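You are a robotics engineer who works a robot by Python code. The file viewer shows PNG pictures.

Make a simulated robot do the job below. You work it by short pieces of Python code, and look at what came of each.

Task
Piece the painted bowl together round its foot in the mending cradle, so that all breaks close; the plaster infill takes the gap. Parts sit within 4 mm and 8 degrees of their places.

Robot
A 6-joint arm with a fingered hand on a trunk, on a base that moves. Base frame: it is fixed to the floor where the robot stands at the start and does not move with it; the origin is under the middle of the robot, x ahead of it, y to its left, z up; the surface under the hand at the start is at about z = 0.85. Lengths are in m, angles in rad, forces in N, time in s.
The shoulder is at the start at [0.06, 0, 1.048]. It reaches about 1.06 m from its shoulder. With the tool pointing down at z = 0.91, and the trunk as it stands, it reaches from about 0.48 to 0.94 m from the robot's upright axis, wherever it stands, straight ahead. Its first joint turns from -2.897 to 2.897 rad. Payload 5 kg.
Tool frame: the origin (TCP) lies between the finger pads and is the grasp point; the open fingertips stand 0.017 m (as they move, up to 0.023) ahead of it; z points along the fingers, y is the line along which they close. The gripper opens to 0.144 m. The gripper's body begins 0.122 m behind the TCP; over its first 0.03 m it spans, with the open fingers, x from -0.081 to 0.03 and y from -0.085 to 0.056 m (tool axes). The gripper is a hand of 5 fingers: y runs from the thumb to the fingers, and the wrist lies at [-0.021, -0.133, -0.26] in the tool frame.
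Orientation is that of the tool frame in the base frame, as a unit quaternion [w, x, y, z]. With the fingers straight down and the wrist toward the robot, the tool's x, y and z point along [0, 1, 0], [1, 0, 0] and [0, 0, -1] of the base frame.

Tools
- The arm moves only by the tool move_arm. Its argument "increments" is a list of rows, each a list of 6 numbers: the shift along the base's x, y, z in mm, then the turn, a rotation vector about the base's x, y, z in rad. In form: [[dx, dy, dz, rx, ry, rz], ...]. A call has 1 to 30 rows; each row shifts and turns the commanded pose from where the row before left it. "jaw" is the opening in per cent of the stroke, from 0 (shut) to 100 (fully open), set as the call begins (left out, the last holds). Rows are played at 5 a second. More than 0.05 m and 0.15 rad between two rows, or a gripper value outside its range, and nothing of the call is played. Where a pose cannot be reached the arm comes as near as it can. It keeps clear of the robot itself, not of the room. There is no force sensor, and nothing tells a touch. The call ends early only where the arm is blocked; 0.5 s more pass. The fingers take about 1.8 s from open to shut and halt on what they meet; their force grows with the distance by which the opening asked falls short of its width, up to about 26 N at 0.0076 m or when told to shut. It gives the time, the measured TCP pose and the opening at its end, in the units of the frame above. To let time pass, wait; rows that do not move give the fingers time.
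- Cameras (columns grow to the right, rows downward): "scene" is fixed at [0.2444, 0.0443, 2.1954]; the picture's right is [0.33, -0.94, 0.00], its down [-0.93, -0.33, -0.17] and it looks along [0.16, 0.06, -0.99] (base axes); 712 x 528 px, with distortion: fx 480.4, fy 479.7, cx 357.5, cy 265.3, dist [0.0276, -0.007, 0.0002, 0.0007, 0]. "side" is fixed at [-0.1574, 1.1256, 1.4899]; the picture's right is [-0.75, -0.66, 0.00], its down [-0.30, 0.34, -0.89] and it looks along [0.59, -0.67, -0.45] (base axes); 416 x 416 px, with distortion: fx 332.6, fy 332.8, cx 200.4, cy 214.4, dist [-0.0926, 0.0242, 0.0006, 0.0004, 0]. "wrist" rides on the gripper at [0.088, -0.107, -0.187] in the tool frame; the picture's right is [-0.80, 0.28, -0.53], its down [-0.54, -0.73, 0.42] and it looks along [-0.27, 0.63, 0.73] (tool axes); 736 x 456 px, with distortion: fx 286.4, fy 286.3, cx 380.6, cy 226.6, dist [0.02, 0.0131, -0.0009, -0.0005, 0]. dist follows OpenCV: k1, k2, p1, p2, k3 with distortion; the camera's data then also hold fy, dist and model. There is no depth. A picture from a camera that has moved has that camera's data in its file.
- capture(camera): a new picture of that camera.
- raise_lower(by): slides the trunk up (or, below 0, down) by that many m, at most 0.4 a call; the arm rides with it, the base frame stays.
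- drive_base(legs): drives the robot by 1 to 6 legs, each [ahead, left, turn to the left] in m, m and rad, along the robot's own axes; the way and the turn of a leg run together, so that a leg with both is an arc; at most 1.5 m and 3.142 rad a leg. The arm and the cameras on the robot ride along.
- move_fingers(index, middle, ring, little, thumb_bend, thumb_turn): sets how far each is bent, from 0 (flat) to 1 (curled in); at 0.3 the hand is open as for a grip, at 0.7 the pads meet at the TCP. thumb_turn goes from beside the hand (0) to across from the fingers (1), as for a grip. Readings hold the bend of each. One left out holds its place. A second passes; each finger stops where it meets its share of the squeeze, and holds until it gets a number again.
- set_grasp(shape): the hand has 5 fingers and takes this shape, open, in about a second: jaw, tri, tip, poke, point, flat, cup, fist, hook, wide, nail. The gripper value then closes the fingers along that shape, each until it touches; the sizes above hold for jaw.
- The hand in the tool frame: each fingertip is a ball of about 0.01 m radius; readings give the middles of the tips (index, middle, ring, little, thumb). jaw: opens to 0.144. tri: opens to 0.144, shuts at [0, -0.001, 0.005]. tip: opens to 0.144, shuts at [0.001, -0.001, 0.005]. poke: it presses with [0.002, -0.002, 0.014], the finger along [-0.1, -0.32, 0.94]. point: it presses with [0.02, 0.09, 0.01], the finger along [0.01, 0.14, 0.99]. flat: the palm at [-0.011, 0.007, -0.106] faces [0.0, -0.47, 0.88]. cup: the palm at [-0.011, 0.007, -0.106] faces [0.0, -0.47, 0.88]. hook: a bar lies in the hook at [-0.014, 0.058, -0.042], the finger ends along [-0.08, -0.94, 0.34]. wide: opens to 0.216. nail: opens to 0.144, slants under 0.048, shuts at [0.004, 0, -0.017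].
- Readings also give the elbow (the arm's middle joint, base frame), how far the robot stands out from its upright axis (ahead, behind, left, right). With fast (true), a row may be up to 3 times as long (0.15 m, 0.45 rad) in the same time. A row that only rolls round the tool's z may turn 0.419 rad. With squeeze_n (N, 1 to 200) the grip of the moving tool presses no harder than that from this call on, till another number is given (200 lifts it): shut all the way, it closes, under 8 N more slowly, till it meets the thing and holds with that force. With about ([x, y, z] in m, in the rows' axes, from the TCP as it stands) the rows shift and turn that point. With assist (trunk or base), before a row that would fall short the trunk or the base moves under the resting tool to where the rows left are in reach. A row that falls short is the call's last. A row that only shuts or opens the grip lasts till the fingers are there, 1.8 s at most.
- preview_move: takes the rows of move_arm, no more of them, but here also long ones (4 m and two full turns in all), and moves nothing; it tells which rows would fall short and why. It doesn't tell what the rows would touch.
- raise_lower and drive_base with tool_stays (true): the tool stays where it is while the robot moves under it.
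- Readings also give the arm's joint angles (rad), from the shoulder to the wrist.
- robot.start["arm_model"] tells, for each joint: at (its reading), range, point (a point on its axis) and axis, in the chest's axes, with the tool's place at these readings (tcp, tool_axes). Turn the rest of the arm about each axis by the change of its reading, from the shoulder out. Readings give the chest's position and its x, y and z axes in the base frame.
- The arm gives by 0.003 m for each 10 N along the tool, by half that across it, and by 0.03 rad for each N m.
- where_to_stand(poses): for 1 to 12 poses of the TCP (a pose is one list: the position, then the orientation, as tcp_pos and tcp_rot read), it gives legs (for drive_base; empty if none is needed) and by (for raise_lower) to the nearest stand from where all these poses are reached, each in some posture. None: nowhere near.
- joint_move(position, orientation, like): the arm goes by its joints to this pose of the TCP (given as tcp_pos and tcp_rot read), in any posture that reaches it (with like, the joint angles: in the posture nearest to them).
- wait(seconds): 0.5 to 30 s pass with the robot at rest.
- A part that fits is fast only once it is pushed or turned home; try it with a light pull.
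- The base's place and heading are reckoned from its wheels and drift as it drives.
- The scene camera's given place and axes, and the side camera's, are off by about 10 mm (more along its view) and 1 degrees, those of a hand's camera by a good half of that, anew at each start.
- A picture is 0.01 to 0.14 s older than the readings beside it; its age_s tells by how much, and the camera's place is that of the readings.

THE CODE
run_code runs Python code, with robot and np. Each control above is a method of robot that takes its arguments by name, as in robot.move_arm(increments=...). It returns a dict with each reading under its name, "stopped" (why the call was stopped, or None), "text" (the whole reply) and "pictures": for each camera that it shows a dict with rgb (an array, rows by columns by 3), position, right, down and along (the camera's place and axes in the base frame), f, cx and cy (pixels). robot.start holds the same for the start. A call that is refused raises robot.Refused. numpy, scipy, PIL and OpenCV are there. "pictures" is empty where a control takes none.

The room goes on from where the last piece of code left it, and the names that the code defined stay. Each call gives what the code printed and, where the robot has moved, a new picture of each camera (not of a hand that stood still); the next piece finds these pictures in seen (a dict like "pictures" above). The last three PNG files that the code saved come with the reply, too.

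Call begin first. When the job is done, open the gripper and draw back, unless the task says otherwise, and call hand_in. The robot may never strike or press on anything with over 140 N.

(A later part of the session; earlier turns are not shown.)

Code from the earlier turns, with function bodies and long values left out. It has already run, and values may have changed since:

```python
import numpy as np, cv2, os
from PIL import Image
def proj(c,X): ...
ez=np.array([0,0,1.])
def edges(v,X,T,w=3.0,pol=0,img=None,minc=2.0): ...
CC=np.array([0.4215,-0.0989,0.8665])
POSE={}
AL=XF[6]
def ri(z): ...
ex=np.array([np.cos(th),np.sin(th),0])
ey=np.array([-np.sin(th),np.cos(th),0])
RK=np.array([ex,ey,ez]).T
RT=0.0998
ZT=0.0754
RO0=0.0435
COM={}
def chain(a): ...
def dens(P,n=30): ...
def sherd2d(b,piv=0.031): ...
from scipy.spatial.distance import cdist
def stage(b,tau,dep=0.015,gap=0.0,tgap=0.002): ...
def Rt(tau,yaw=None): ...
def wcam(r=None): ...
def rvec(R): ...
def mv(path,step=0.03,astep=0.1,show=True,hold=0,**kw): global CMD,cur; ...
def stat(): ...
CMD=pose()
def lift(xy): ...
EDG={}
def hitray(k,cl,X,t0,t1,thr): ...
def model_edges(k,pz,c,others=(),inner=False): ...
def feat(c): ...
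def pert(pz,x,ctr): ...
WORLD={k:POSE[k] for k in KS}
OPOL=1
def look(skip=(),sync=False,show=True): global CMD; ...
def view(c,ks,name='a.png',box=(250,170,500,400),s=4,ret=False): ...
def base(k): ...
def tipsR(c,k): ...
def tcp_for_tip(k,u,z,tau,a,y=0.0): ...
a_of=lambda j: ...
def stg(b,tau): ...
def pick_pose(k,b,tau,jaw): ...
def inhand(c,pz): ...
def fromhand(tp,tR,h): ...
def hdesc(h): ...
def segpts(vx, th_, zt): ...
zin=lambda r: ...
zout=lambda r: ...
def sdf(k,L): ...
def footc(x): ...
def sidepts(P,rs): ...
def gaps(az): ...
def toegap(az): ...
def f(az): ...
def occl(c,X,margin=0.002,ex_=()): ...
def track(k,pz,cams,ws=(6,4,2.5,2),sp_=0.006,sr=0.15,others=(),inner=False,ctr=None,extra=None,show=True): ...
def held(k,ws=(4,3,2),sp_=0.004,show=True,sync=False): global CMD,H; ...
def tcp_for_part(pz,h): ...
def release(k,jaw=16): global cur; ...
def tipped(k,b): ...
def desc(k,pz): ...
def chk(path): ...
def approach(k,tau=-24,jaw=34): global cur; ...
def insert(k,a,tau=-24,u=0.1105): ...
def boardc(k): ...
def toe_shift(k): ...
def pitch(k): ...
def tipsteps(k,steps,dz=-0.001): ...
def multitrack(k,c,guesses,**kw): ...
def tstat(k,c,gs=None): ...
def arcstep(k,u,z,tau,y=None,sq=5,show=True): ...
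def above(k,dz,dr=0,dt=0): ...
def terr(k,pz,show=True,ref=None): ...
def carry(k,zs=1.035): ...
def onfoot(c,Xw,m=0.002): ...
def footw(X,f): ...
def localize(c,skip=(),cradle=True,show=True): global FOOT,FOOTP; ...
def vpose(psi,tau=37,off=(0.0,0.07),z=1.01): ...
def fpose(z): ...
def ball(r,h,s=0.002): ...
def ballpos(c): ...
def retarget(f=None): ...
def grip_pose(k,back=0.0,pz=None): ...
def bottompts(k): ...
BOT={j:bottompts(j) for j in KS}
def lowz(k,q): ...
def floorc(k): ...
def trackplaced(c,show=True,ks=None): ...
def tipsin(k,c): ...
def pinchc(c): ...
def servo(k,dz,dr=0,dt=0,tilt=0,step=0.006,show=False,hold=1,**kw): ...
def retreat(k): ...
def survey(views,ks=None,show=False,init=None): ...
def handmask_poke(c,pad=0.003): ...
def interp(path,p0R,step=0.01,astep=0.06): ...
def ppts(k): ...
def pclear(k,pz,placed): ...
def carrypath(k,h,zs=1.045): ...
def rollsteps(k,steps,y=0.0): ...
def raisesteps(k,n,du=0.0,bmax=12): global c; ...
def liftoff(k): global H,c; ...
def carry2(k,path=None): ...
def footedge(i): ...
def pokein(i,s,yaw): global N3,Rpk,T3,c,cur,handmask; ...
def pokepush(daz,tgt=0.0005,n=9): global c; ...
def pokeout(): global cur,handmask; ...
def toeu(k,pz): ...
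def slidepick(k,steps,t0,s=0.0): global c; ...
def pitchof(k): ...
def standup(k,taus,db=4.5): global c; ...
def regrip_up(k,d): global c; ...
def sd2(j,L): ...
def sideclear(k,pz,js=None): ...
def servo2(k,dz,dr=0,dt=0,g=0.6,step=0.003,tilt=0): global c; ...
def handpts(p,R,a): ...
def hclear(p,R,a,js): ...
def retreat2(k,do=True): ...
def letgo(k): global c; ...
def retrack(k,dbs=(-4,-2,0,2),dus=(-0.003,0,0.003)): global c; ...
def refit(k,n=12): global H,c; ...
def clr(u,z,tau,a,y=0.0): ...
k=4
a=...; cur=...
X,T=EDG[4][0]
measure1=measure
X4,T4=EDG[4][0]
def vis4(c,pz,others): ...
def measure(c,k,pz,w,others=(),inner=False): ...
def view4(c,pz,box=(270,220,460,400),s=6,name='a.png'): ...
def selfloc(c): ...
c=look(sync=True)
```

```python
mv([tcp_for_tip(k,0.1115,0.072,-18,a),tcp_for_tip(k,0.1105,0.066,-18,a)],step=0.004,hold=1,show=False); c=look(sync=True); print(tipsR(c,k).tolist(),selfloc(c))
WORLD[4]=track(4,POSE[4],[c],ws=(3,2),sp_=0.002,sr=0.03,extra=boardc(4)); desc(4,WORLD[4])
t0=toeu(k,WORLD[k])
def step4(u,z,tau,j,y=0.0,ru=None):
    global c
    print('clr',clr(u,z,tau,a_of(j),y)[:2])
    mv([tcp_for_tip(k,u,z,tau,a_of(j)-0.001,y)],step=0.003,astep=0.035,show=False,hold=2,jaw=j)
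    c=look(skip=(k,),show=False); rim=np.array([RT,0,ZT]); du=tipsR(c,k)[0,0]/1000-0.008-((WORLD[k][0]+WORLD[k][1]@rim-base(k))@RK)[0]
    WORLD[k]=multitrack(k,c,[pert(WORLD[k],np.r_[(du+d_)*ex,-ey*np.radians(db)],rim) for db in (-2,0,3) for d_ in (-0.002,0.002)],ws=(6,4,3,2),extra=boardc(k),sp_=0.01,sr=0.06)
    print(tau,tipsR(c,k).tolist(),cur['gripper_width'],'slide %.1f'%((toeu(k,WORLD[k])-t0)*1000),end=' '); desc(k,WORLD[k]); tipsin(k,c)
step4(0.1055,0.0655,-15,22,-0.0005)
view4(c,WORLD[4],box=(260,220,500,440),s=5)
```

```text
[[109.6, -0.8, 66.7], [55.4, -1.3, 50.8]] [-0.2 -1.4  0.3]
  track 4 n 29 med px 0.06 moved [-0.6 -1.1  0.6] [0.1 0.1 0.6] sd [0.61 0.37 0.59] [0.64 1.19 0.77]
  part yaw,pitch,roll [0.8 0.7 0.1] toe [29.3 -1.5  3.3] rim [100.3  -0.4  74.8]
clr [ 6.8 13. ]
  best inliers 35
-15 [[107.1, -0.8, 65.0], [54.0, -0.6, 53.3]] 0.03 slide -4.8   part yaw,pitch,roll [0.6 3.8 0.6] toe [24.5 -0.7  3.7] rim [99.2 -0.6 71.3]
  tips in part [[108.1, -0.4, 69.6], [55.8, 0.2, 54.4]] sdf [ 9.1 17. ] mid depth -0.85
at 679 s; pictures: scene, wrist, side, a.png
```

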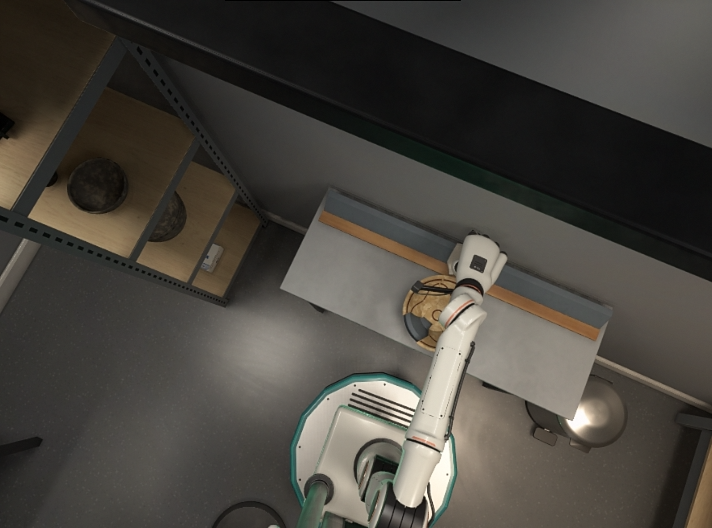

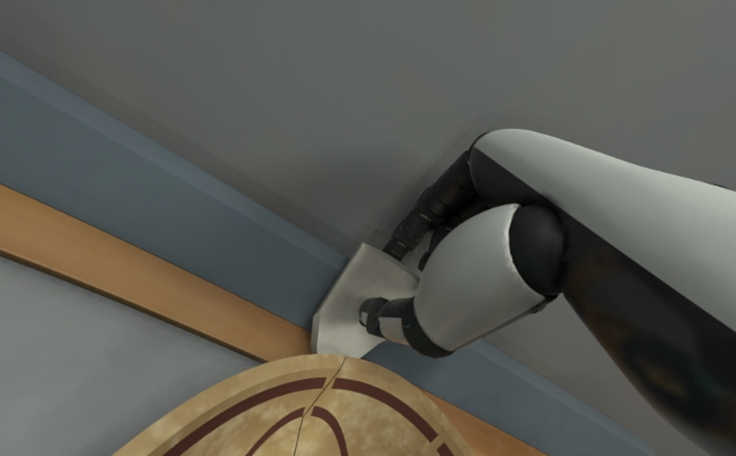

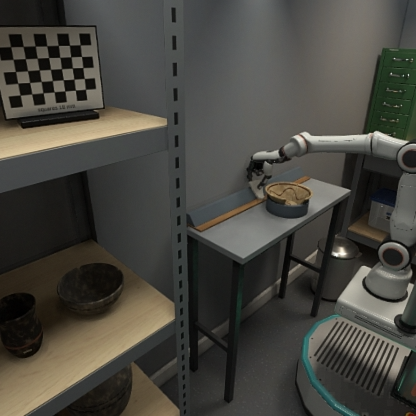

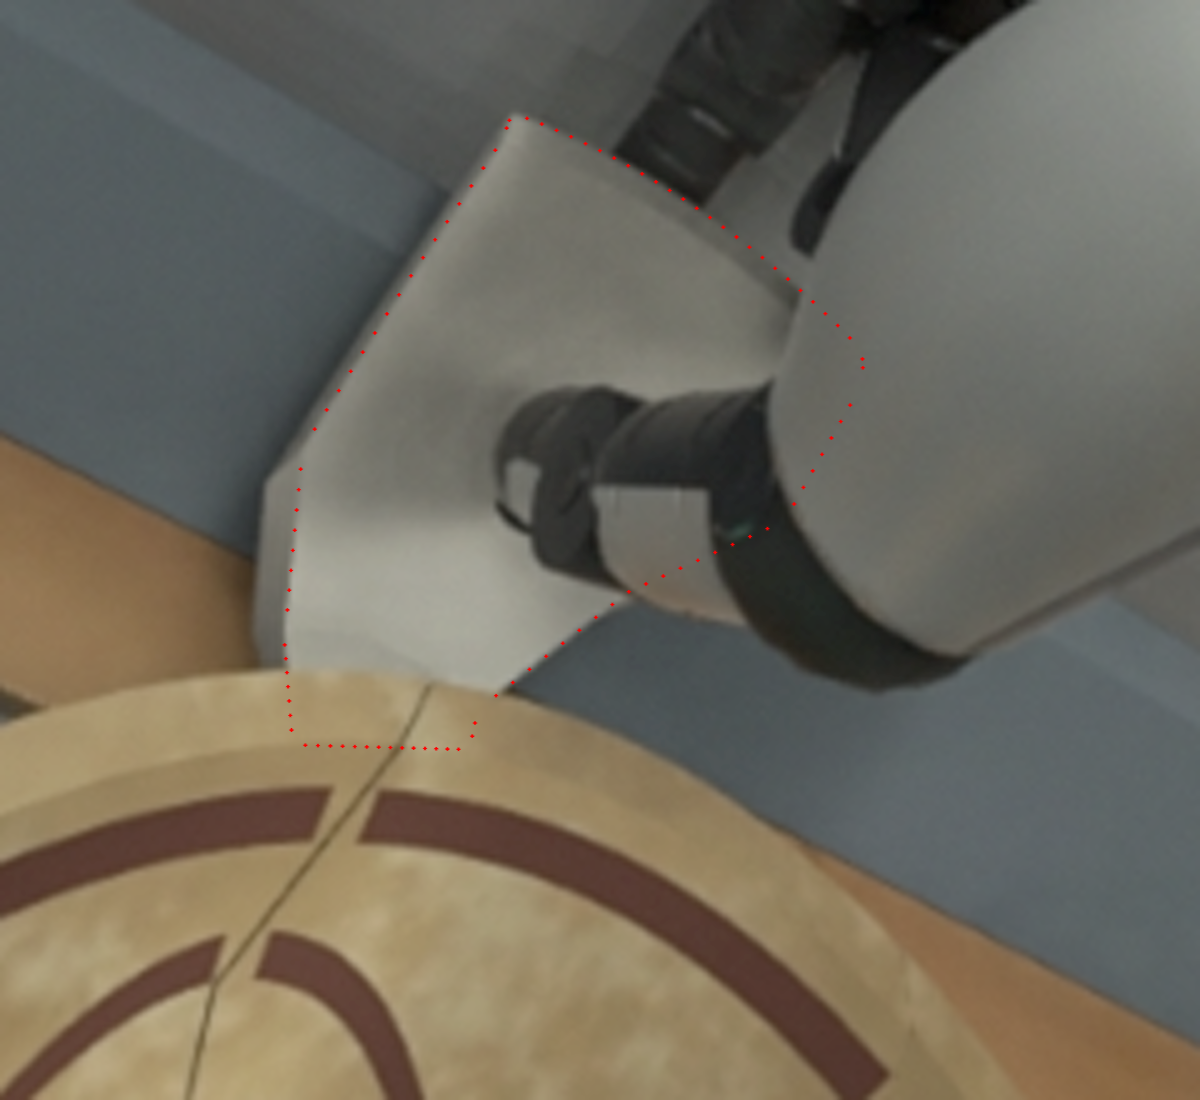

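```python
step4(0.101,0.064,-11.5,19,-0.001)
step4(0.0975,0.064,-8,16,-0.0015)
view4(c,WORLD[4],box=(260,220,500,440),s=5)
```

```text
clr [ 7.1 16.6]
  best inliers 38
-11.5 [[103.6, 0.9, 65.1], [54.4, 0.9, 56.8]] 0.0269 slide -6.2   part yaw,pitch,roll [-6.1  8.2 -3.8] toe [23.   1.   3.3] rim [102.9  -2.6  64.7]
  tips in part [[100.2, 3.6, 76.1], [52.9, -0.7, 60.6]] sdf [ 0.7 23.1] mid depth -8.97
clr [ 6.9 21.5]
  best inliers 33
-8 [[98.6, -0.4, 63.8], [55.0, -1.5, 60.0]] 0.0229 slide -10.6   part yaw,pitch,roll [-9.2 17.1 -5.2] toe [18.6 -0.5  3.5] rim [106.8  -8.   51.8]
  tips in part [[87.4, 5.4, 84.7], [47.5, -1.2, 67.8]] sdf [10.2 31.7] mid depth -20.98
at 681 s; pictures: scene, wrist, side, a.png
```

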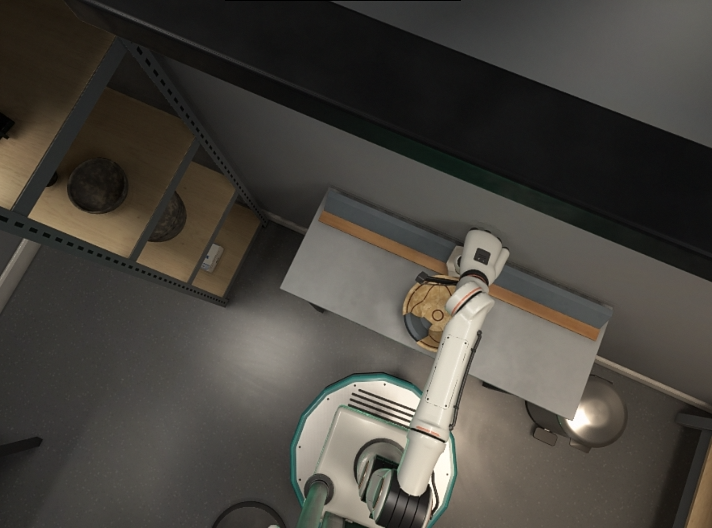

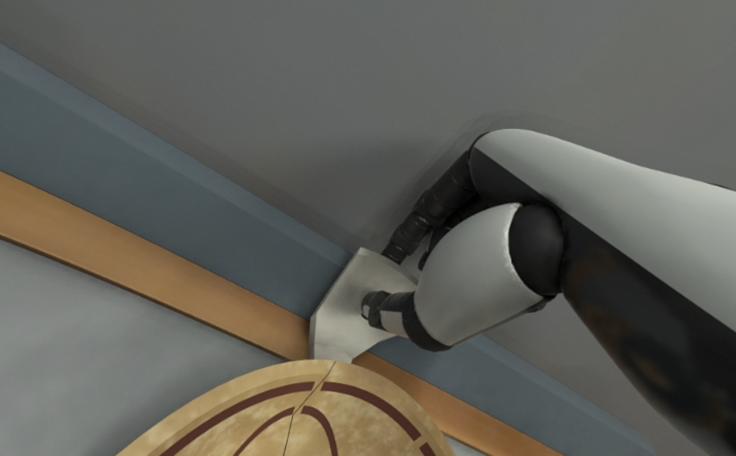

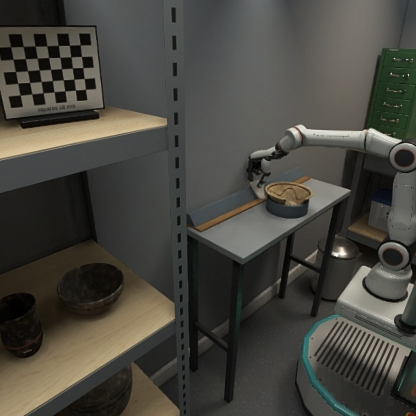

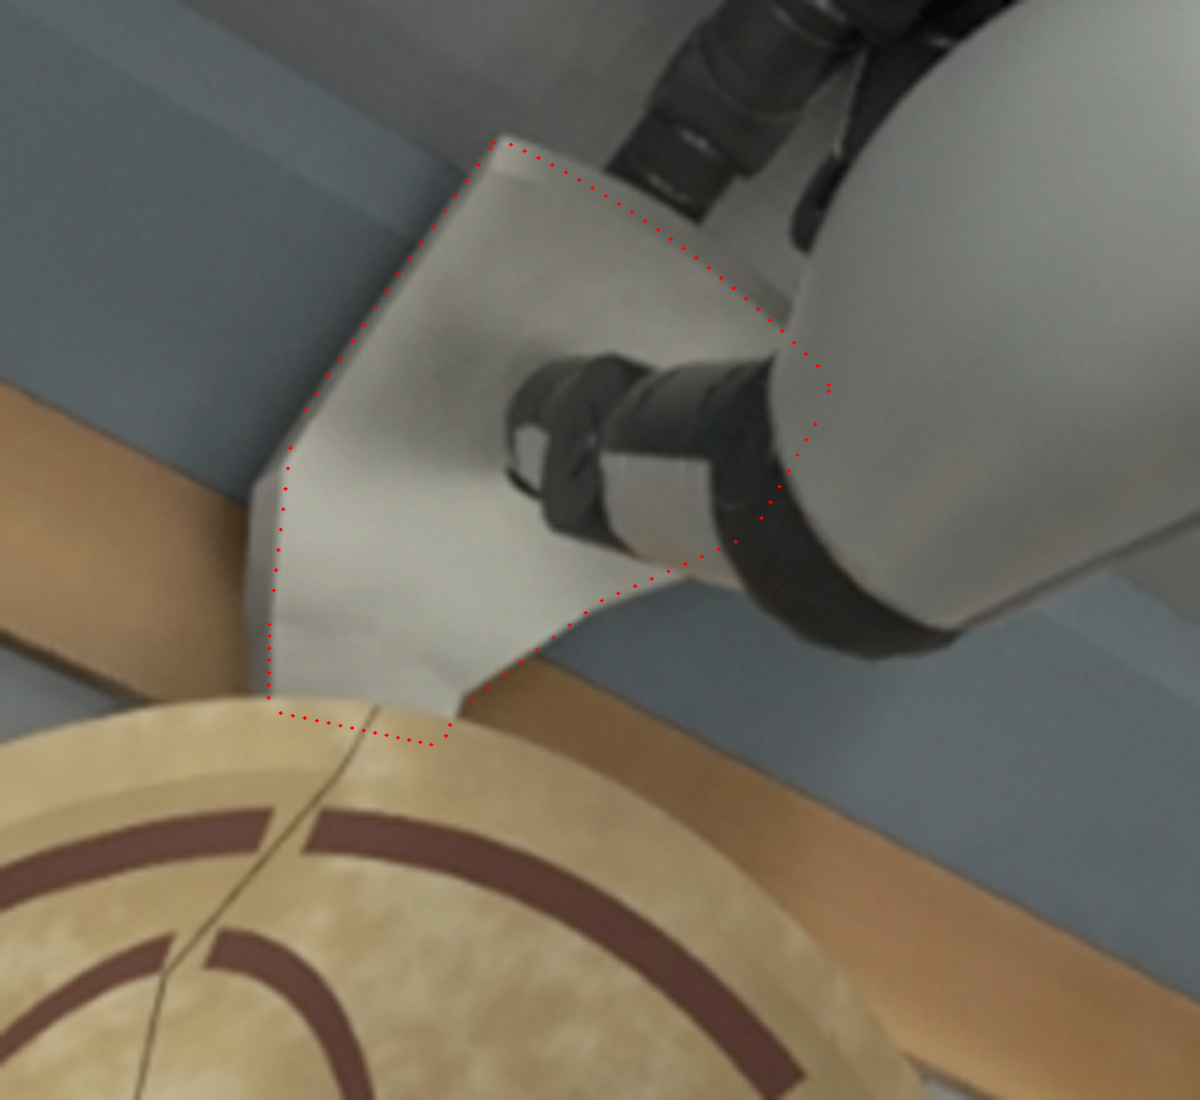

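```python
def handmask_noidx(c,pad=0.002):
    m=np.zeros((456,736),np.uint8); cv2.fillPoly(m,[np.array([[466,146],[480,128],[520,124],[620,160],[736,184],[736,456],[688,456],[610,380],[556,306],[450,366],[425,360],[408,325],[412,280],[416,262],[428,225]])],1)
    tp=c['tips']; _,thb=chain(-tp[4,1]-0.002); Tb=np.c_[[tp[4,0],0.002,0.004,0.008],thb]; Tb[0]=tp[4]
    X=dens(Tb[:3],12); rr=dens(np.array([.010,.011,.014])[:,None],12)[:,0]+pad; Xw=X@c['tR'].T+c['tp']; uv=proj(c,Xw); dep=(Xw-c['position'])@c['along']
    for a,r_,d_ in zip(uv,rr,dep): cv2.circle(m,(int(a[0]),int(a[1])),int(r_/d_*286+0.5),1,-1)
    return m
handmask=handmask_noidx
def leanc(c,k=4,finger=True):
    tp=c['tips']; idx,_=chain(tp[0,1]); I=np.c_[np.linspace(tp[0,0],0.012,4),idx]; I[0]=tp[0]; F=dens(I[:2],14)@c['tR'].T+c['tp']
    rimp=np.array([[RT*np.cos(t),RT*np.sin(t),ZT] for t in np.radians(np.arange(-15,15,0.5))])
    def f(q):
        r=[((BOT[k]@q[1].T+q[0])[:,2].min()-0.8592)/0.0015]
        if finger:
            L=(F-q[0])@q[1]; d=min(cdist(L,rimp).min(),(np.hypot(L[0,0],L[0,1])-RO0-L[0,2]/np.tan(AL))*np.sin(AL)); r.append((d-0.0103)/0.003)
        return np.array(r)
    return f
def fit4(c,gs,extra,sr=0.1):
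    res=[]
    for g in gs:
        q=track(4,g,[c],ws=(5,3,2,1.5),sp_=0.01,sr=sr,extra=extra,show=False)
        D=measure(c,4,q,2); r=np.concatenate([((proj(c,X@q[1].T+q[0])-p)*n_).sum(1) for X,p,n_,wt in D])
        res.append((np.exp(-(r/0.35)**2/2).sum()-2*(extra(q)**2).sum(),len(r),q))
    res.sort(key=lambda t:-t[0]); return res
def rackfit(n=3,finger=True):
    c['hm']=handmask(c); ru=tipsR(c,4)[0,0]/1000-0.007; gs=[]
    for b in (0,3,6,9,12,16,20):
        g=tipped(4,b); du=ru-((g[0]+g[1]@[RT,0,ZT]-base(4))@RK)[0]
        if du<0.012: gs.append((g[0]+ex*du,g[1]))
    res=fit4(c,gs,leanc(c,finger=finger))
    for s,n_,q in res[:n]: print(round(s,1),n_,end=''); desc(4,q)
    WORLD[4]=res[0][2]; tipsin(4,c)
rackfit()
view4(c,WORLD[4],box=(260,220,500,440),s=5)
```

```text
38.7 43  part yaw,pitch,roll [ 0.7  0.9 -0.3] toe [20.1 -1.5  3.4] rim [91.3 -0.1 74.7]
33.0 52  part yaw,pitch,roll [ 1.3  1.7 -1.4] toe [19.7 -2.   3.9] rim [91.9  1.5 74.2]
28.5 34  part yaw,pitch,roll [ 0.3 -1.6  0.2] toe [24.9  0.6  3.3] rim [93.   0.8 77.6]
  tips in part [[107.3, -0.4, 64.6], [63.7, -0.9, 60.2]] sdf [11.5 14.2] mid depth 1.75
at 681 s; pictures: a.png
```

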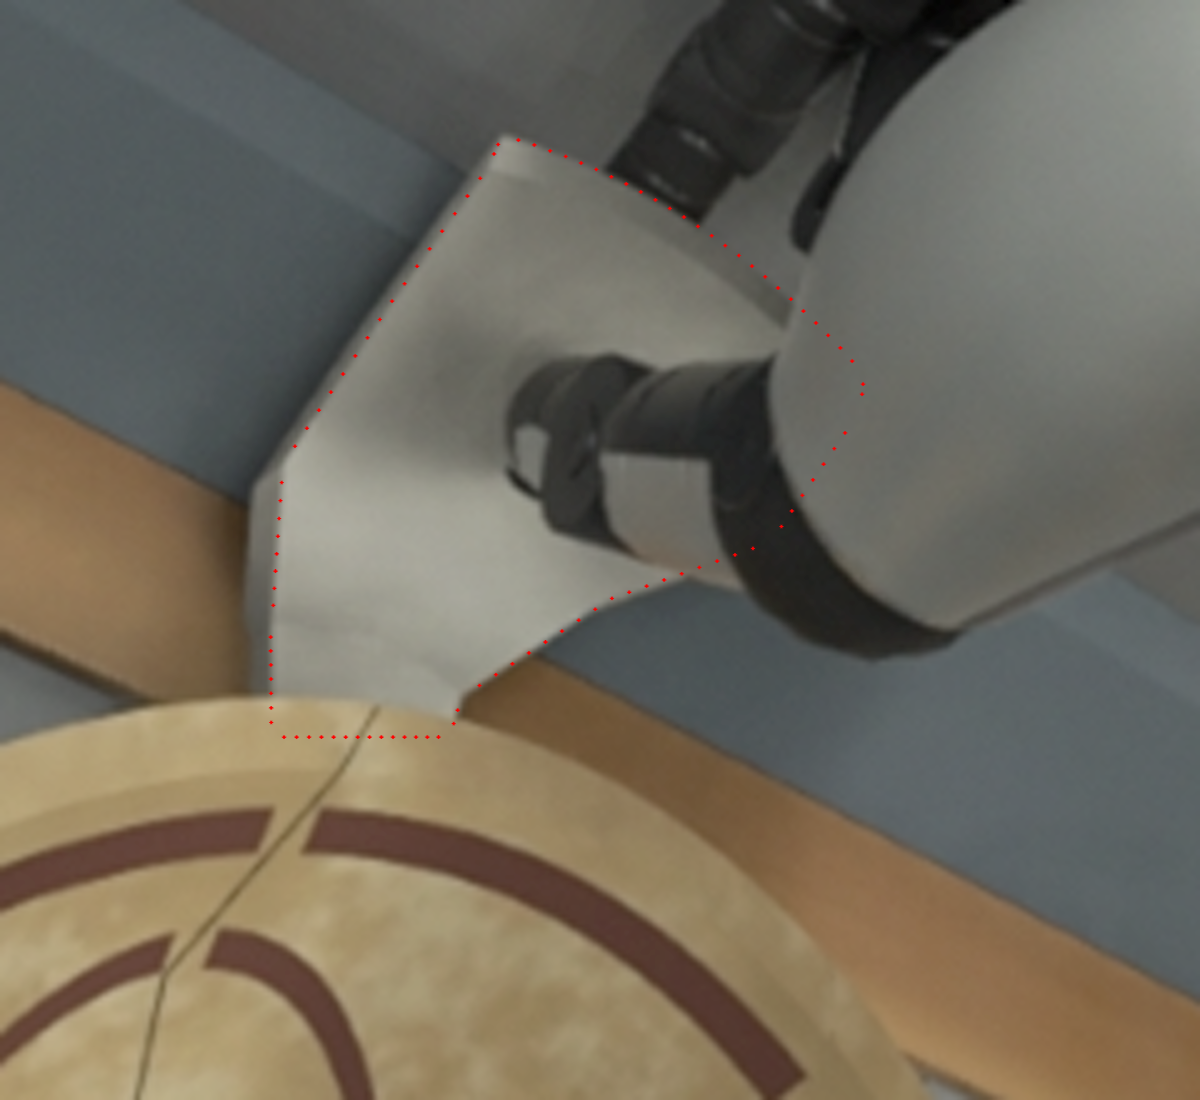

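```python
print(clr(0.0962,0.0625,-5,a_of(14))[:2])
mv([tcp_for_tip(k,0.0962,0.0622,-5,a_of(14),-0.001)],step=0.003,astep=0.035,show=False,hold=2,jaw=14)
c=look(skip=(k,),show=False); print(tipsR(c,k).tolist(),cur['gripper_width']); rackfit()
view4(c,WORLD[4],box=(260,220,500,440),s=5)
```

```text
[ 5.1 25.6]
[[96.5, 0.2, 60.2], [54.7, -0.2, 58.5]] 0.0209
32.8 53  part yaw,pitch,roll [ 2.5  2.  -0.4] toe [18.3 -1.3  3.4] rim [90.8  2.5 73.4]
32.7 53  part yaw,pitch,roll [ 2.5  2.  -0.4] toe [18.3 -1.4  3.4] rim [90.8  2.5 73.3]
32.7 54  part yaw,pitch,roll [ 2.5  2.  -0.4] toe [18.3 -1.3  3.4] rim [90.8  2.5 73.4]
  tips in part [[105.9, -2.5, 62.4], [64.2, -1.0, 59.3]] sdf [11.7 13.3] mid depth 2.32
at 682 s; pictures: scene, wrist, side, a.png
```

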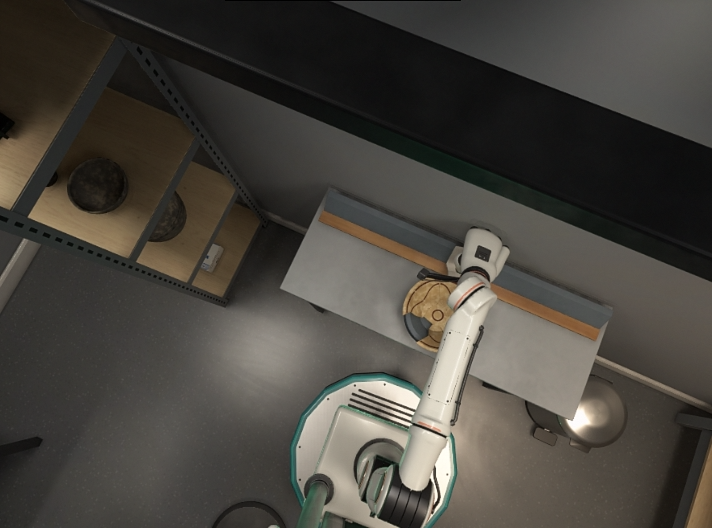

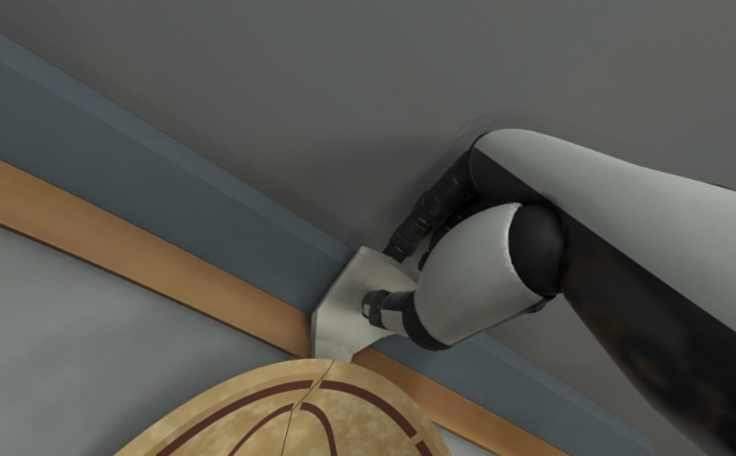

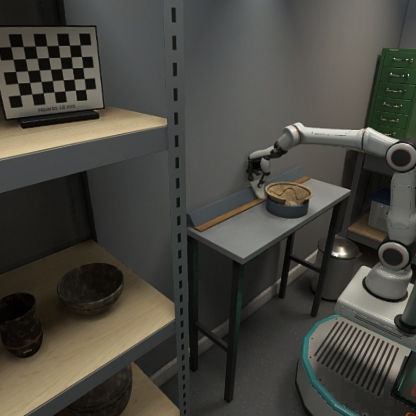

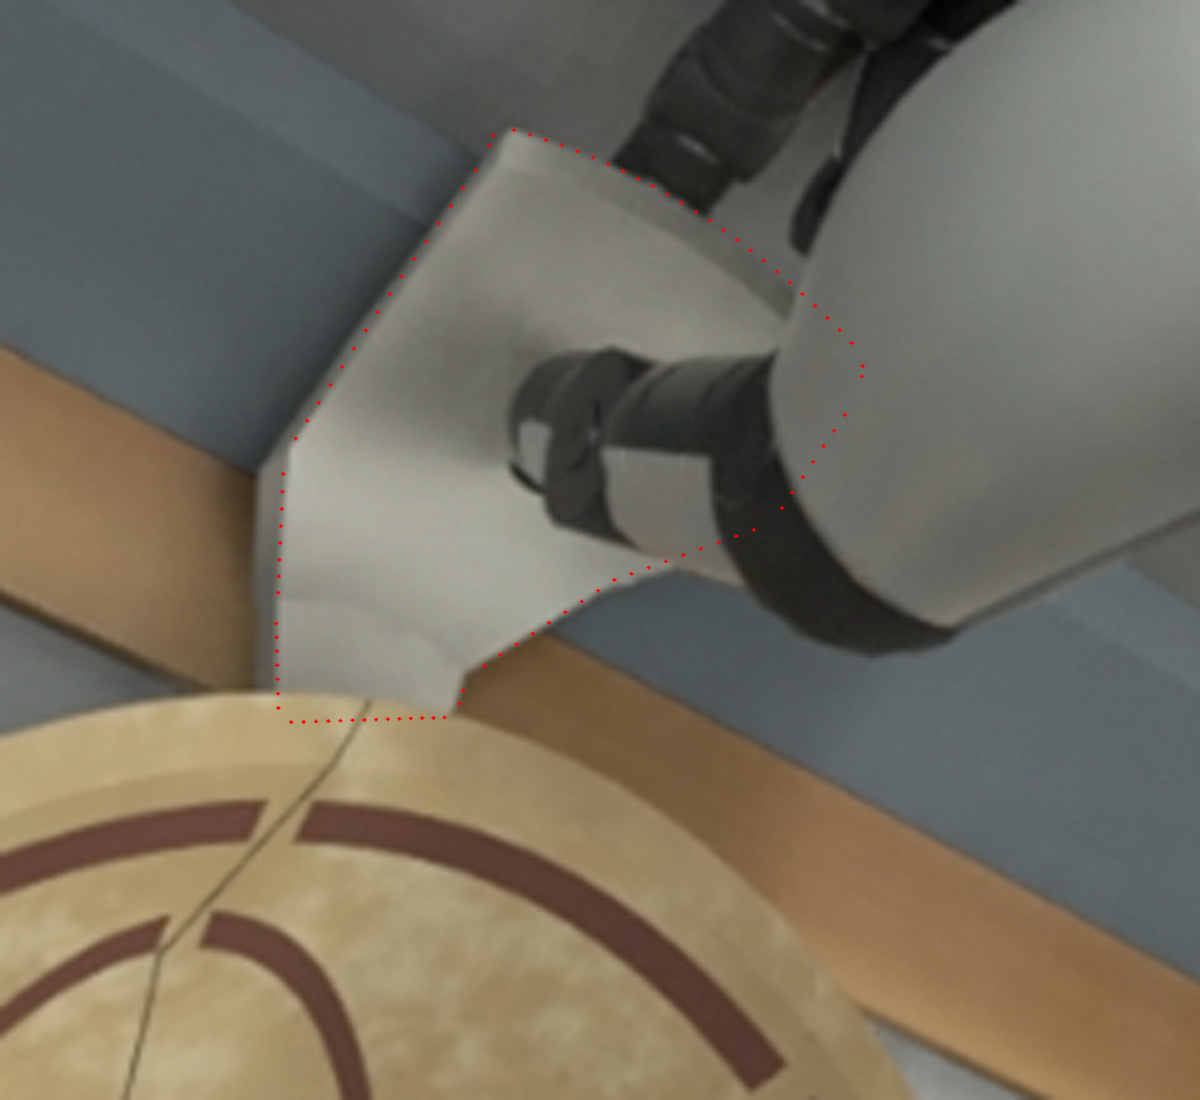

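```python
c=look(skip=(k,),sync=True,show=False)
mv([(CMD[0]+ez*0.003+ex*0.0003,CMD[1])],step=0.002,jaw=0,squeeze_n=3,hold=9,show=False)
def pinchfit(n=2,board=True):
    global c
    c=look(skip=(4,),show=False); pc=pinchc(c); lc=leanc(c,finger=False)
    extra=(lambda q:np.r_[pc(q),lc(q)*0.7]) if board else pc
    m=c['tips'][[0,4]].mean(0)@c['tR'].T+c['tp']; gs=[]
    for b in (0,4,8,12,16,20,25,30):
        g=tipped(4,b)
        for zz in (0.058,0.062):
            L=np.array([ri(zz)+0.0029,0,zz]); g2=(m-g[1]@L,g[1])
            if not board or abs(lc(g2)[0])<4: gs.append(g2)
    res=fit4(c,gs,extra)
    print(tipsR(c,4).tolist(),cur['gripper_width'])
    for s,n_,q in res[:n]: print(round(s,1),n_,end=''); desc(4,q)
    WORLD[4]=res[0][2]; tipsin(4,c)
pinchfit()
view4(c,WORLD[4],box=(260,220,500,440),s=5)
```

```text
[[92.9, 0.6, 65.7], [59.3, -0.5, 63.1]] 0.0091
41.0 62  part yaw,pitch,roll [ 0.5 -2.6 -2.1] toe [22.1 -1.8  2. ] rim [88.8  1.6 77.5]
41.0 62  part yaw,pitch,roll [ 0.5 -2.6 -2.1] toe [22.1 -1.8  2. ] rim [88.8  1.6 77.5]
  tips in part [[103.4, -0.5, 63.3], [69.7, -1.3, 62.3]] sdf [ 9.2 10.7] mid depth 2.33
at 684 s; pictures: scene, wrist, side, a.png
```

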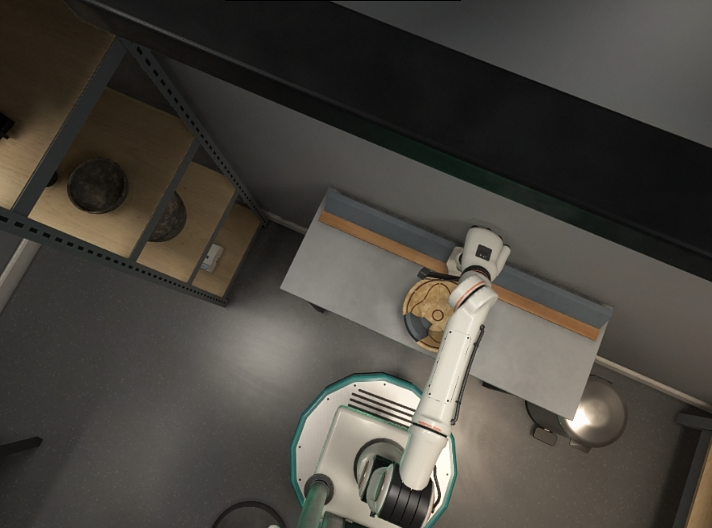

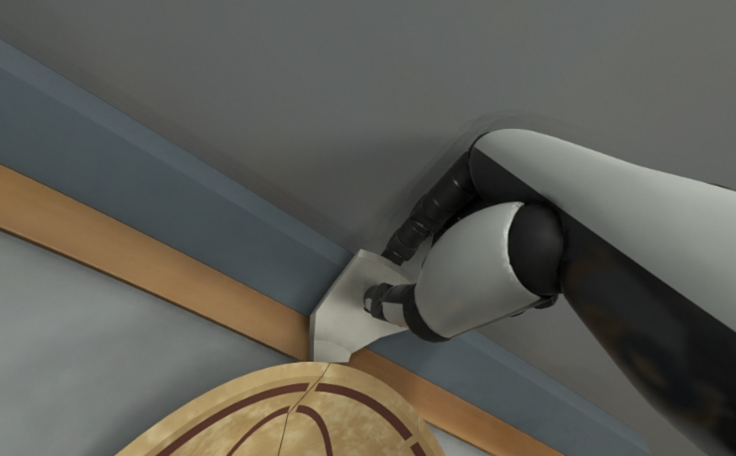

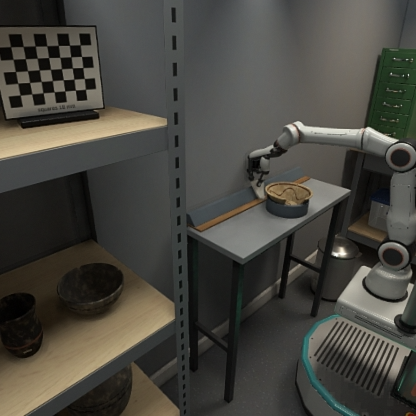

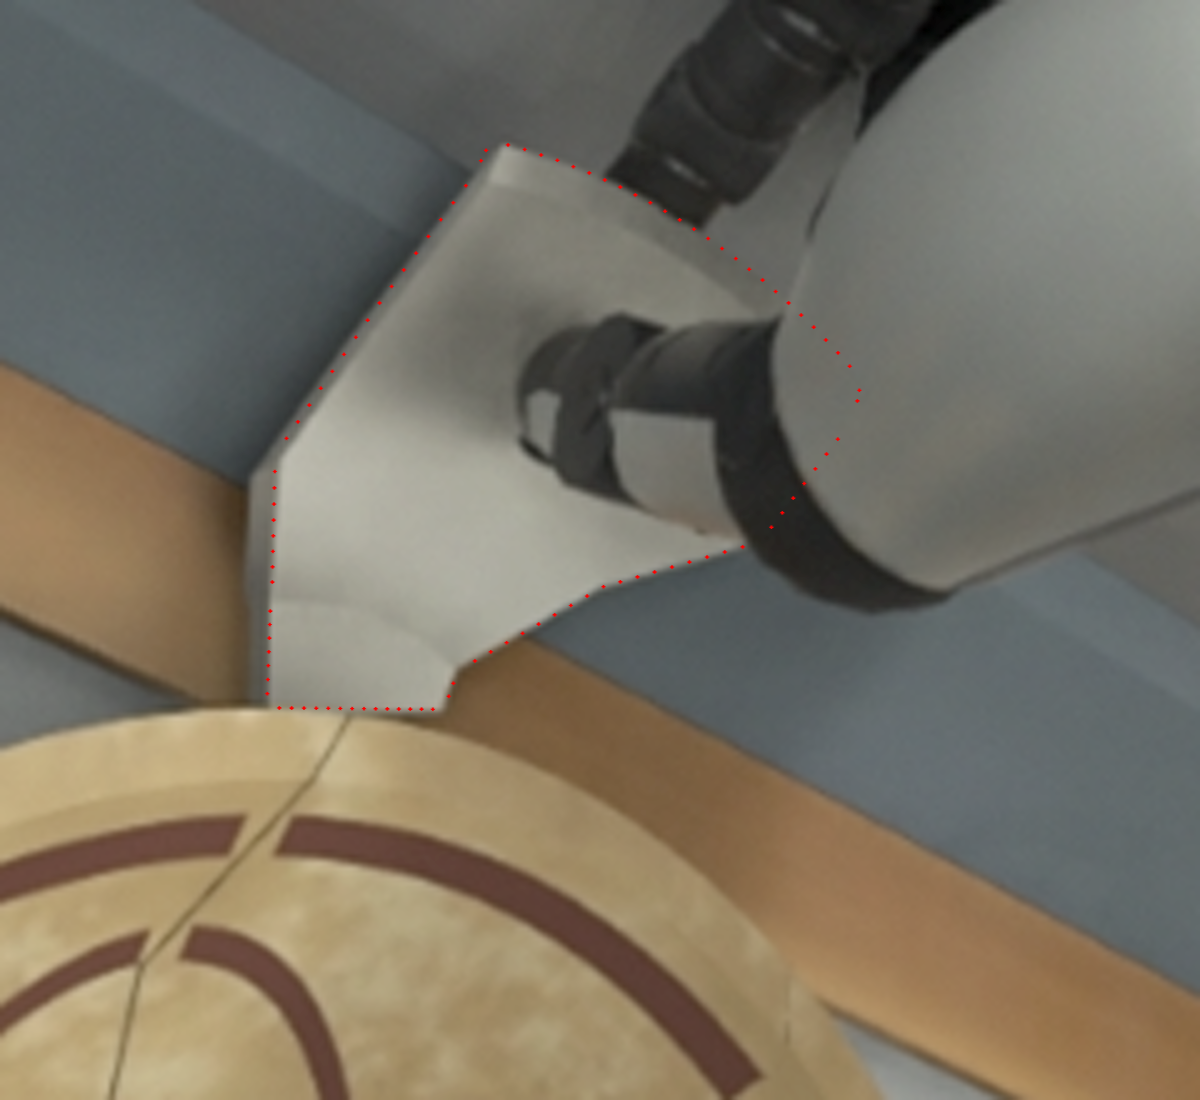

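```python
for i in range(3):
    mv([(CMD[0]+ez*0.0025-ex*0.0018,CMD[1])],step=0.002,jaw=0,squeeze_n=5,hold=2,show=False); pinchfit(1)
view4(c,WORLD[4],box=(260,220,500,440),s=5)
```

```text
[[89.2, 2.5, 66.8], [57.4, 0.0, 65.0]] 0.0091
41.1 49  part yaw,pitch,roll [-0.8 -3.9 -1. ] toe [21.9  0.6  4.1] rim [86.9  1.1 81.2]
  tips in part [[101.1, 1.7, 61.0], [69.2, -1.3, 61.3]] sdf [ 8.8 10.5] mid depth 2.27
[[86.5, 1.5, 68.4], [56.0, -0.5, 68.0]] 0.0088
39.7 64  part yaw,pitch,roll [ 3.4 -8.6  0.2] toe [24.4 -0.4  1.7] rim [82.9  2.9 83.8]
  tips in part [[101.0, -1.8, 59.7], [70.7, -1.9, 63.9]] sdf [ 9.4 10.9] mid depth 2.37
[[84.7, 1.4, 71.1], [55.8, -0.6, 70.2]] 0.0086
39.1 49  part yaw,pitch,roll [  1.1 -10.1   1.3] toe [26.   0.8  4.3] rim [82.5  0.4 87.8]
  tips in part [[99.1, 0.6, 58.6], [70.5, -0.7, 62.8]] sdf [ 8.7 10.4] mid depth 2.25
at 687 s; pictures: scene, wrist, side, a.png
```

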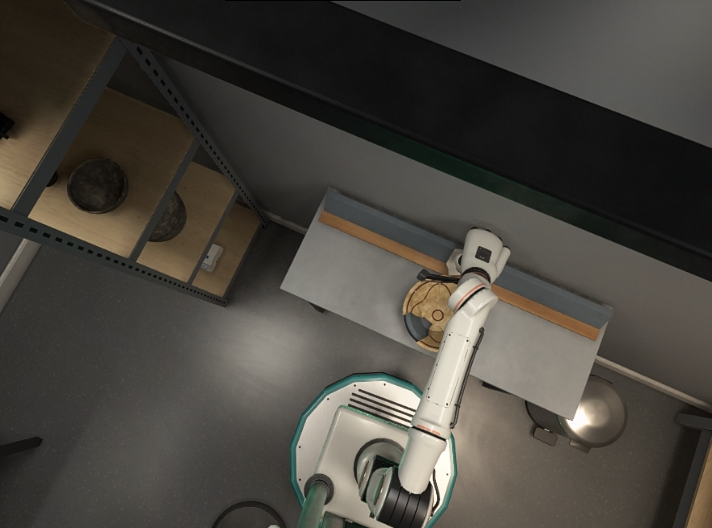

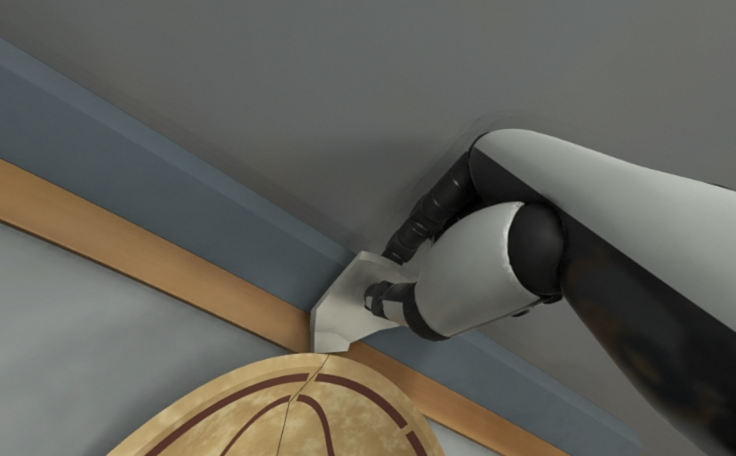

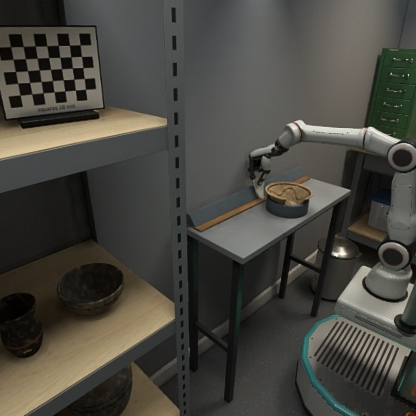

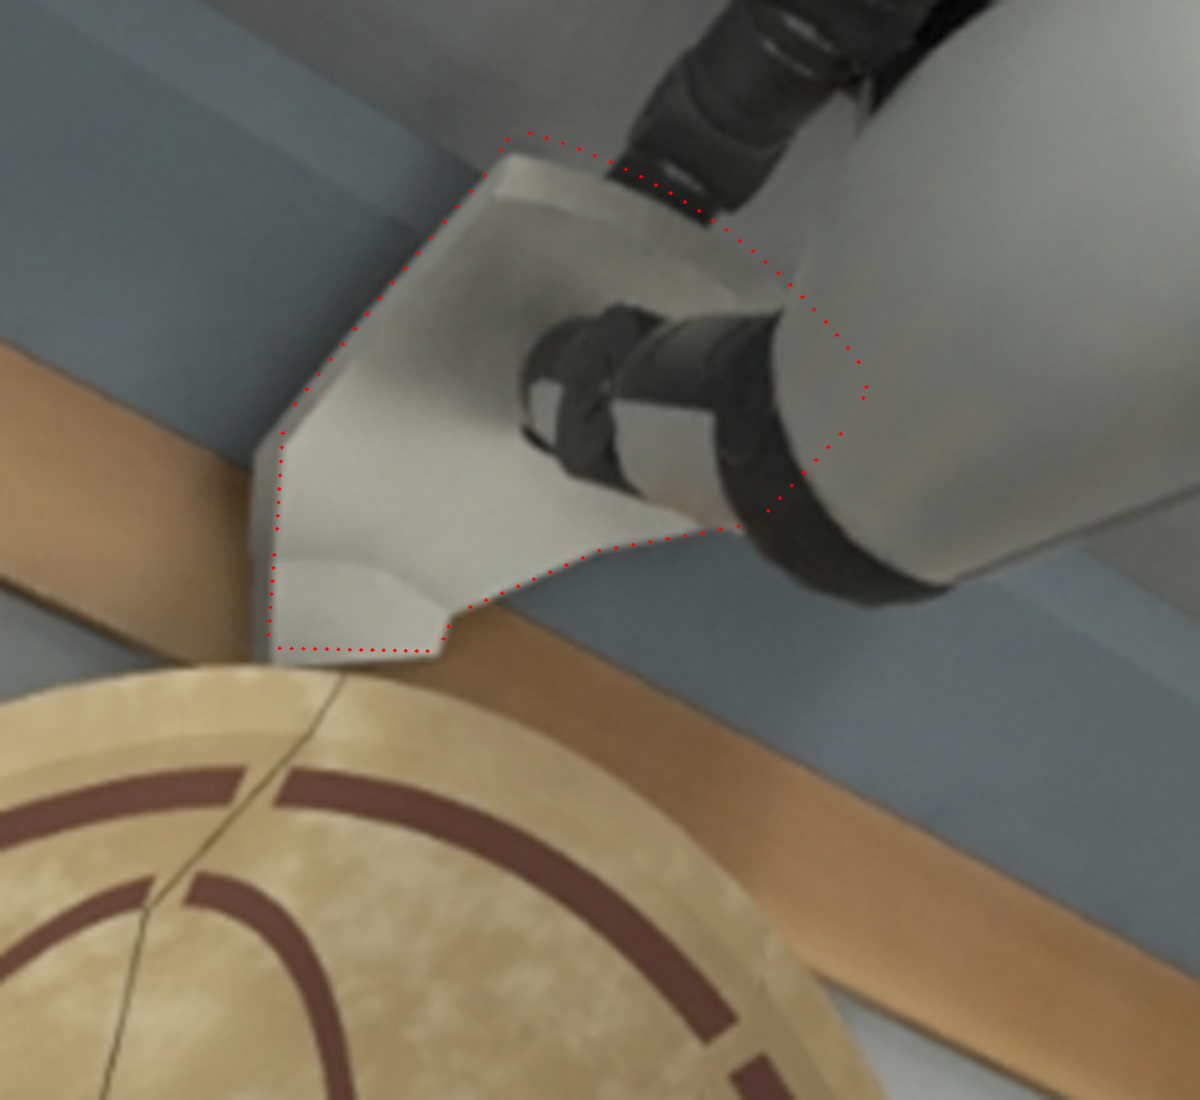

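```python
for u,z,tau in [(0.0798,0.0752,-2),(0.0748,0.0783,1),(0.0698,0.0812,4)]:
    mv([tcp_for_tip(k,u,z,tau,0.012,0.0)],step=0.002,astep=0.025,jaw=0,squeeze_n=5,hold=2,show=False); pinchfit(1,board=tau<2)
view4(c,WORLD[4],box=(290,230,450,380),s=7)
```

```text
[[81.5, 0.1, 75.0], [55.1, 1.5, 76.9]] 0.008
44.1 76  part yaw,pitch,roll [ -1.3 -18.7   3. ] toe [33.7  6.3  1.5] rim [76.8  1.7 92.5]
  tips in part [[98.7, -2.5, 57.4], [74.2, -1.1, 67.6]] sdf [ 9.1 10.4] mid depth 2.45
[[74.3, 0.5, 77.9], [49.6, 0.6, 80.6]] 0.0063
44.7 74  part yaw,pitch,roll [ -0.3 -23.6   2.8] toe [33.7  5.6  2.3] rim [69.   2.  96.7]
  tips in part [[97.1, -2.4, 56.2], [75.6, -1.9, 68.6]] sdf [8.6 9.8] mid depth 2.49
[[70.0, 1.2, 83.0], [45.3, -0.1, 85.6]] 0.0058
39.8 68  part yaw,pitch,roll [  2.9 -27.4   2.3] toe [34.3  4.4  4.2] rim [ 63.3   3.1 100.7]
  tips in part [[97.5, -2.9, 56.8], [76.7, -2.5, 70.4]] sdf [ 8.5 10.1] mid depth 2.3
at 691 s; pictures: scene, wrist, side, a.png
```

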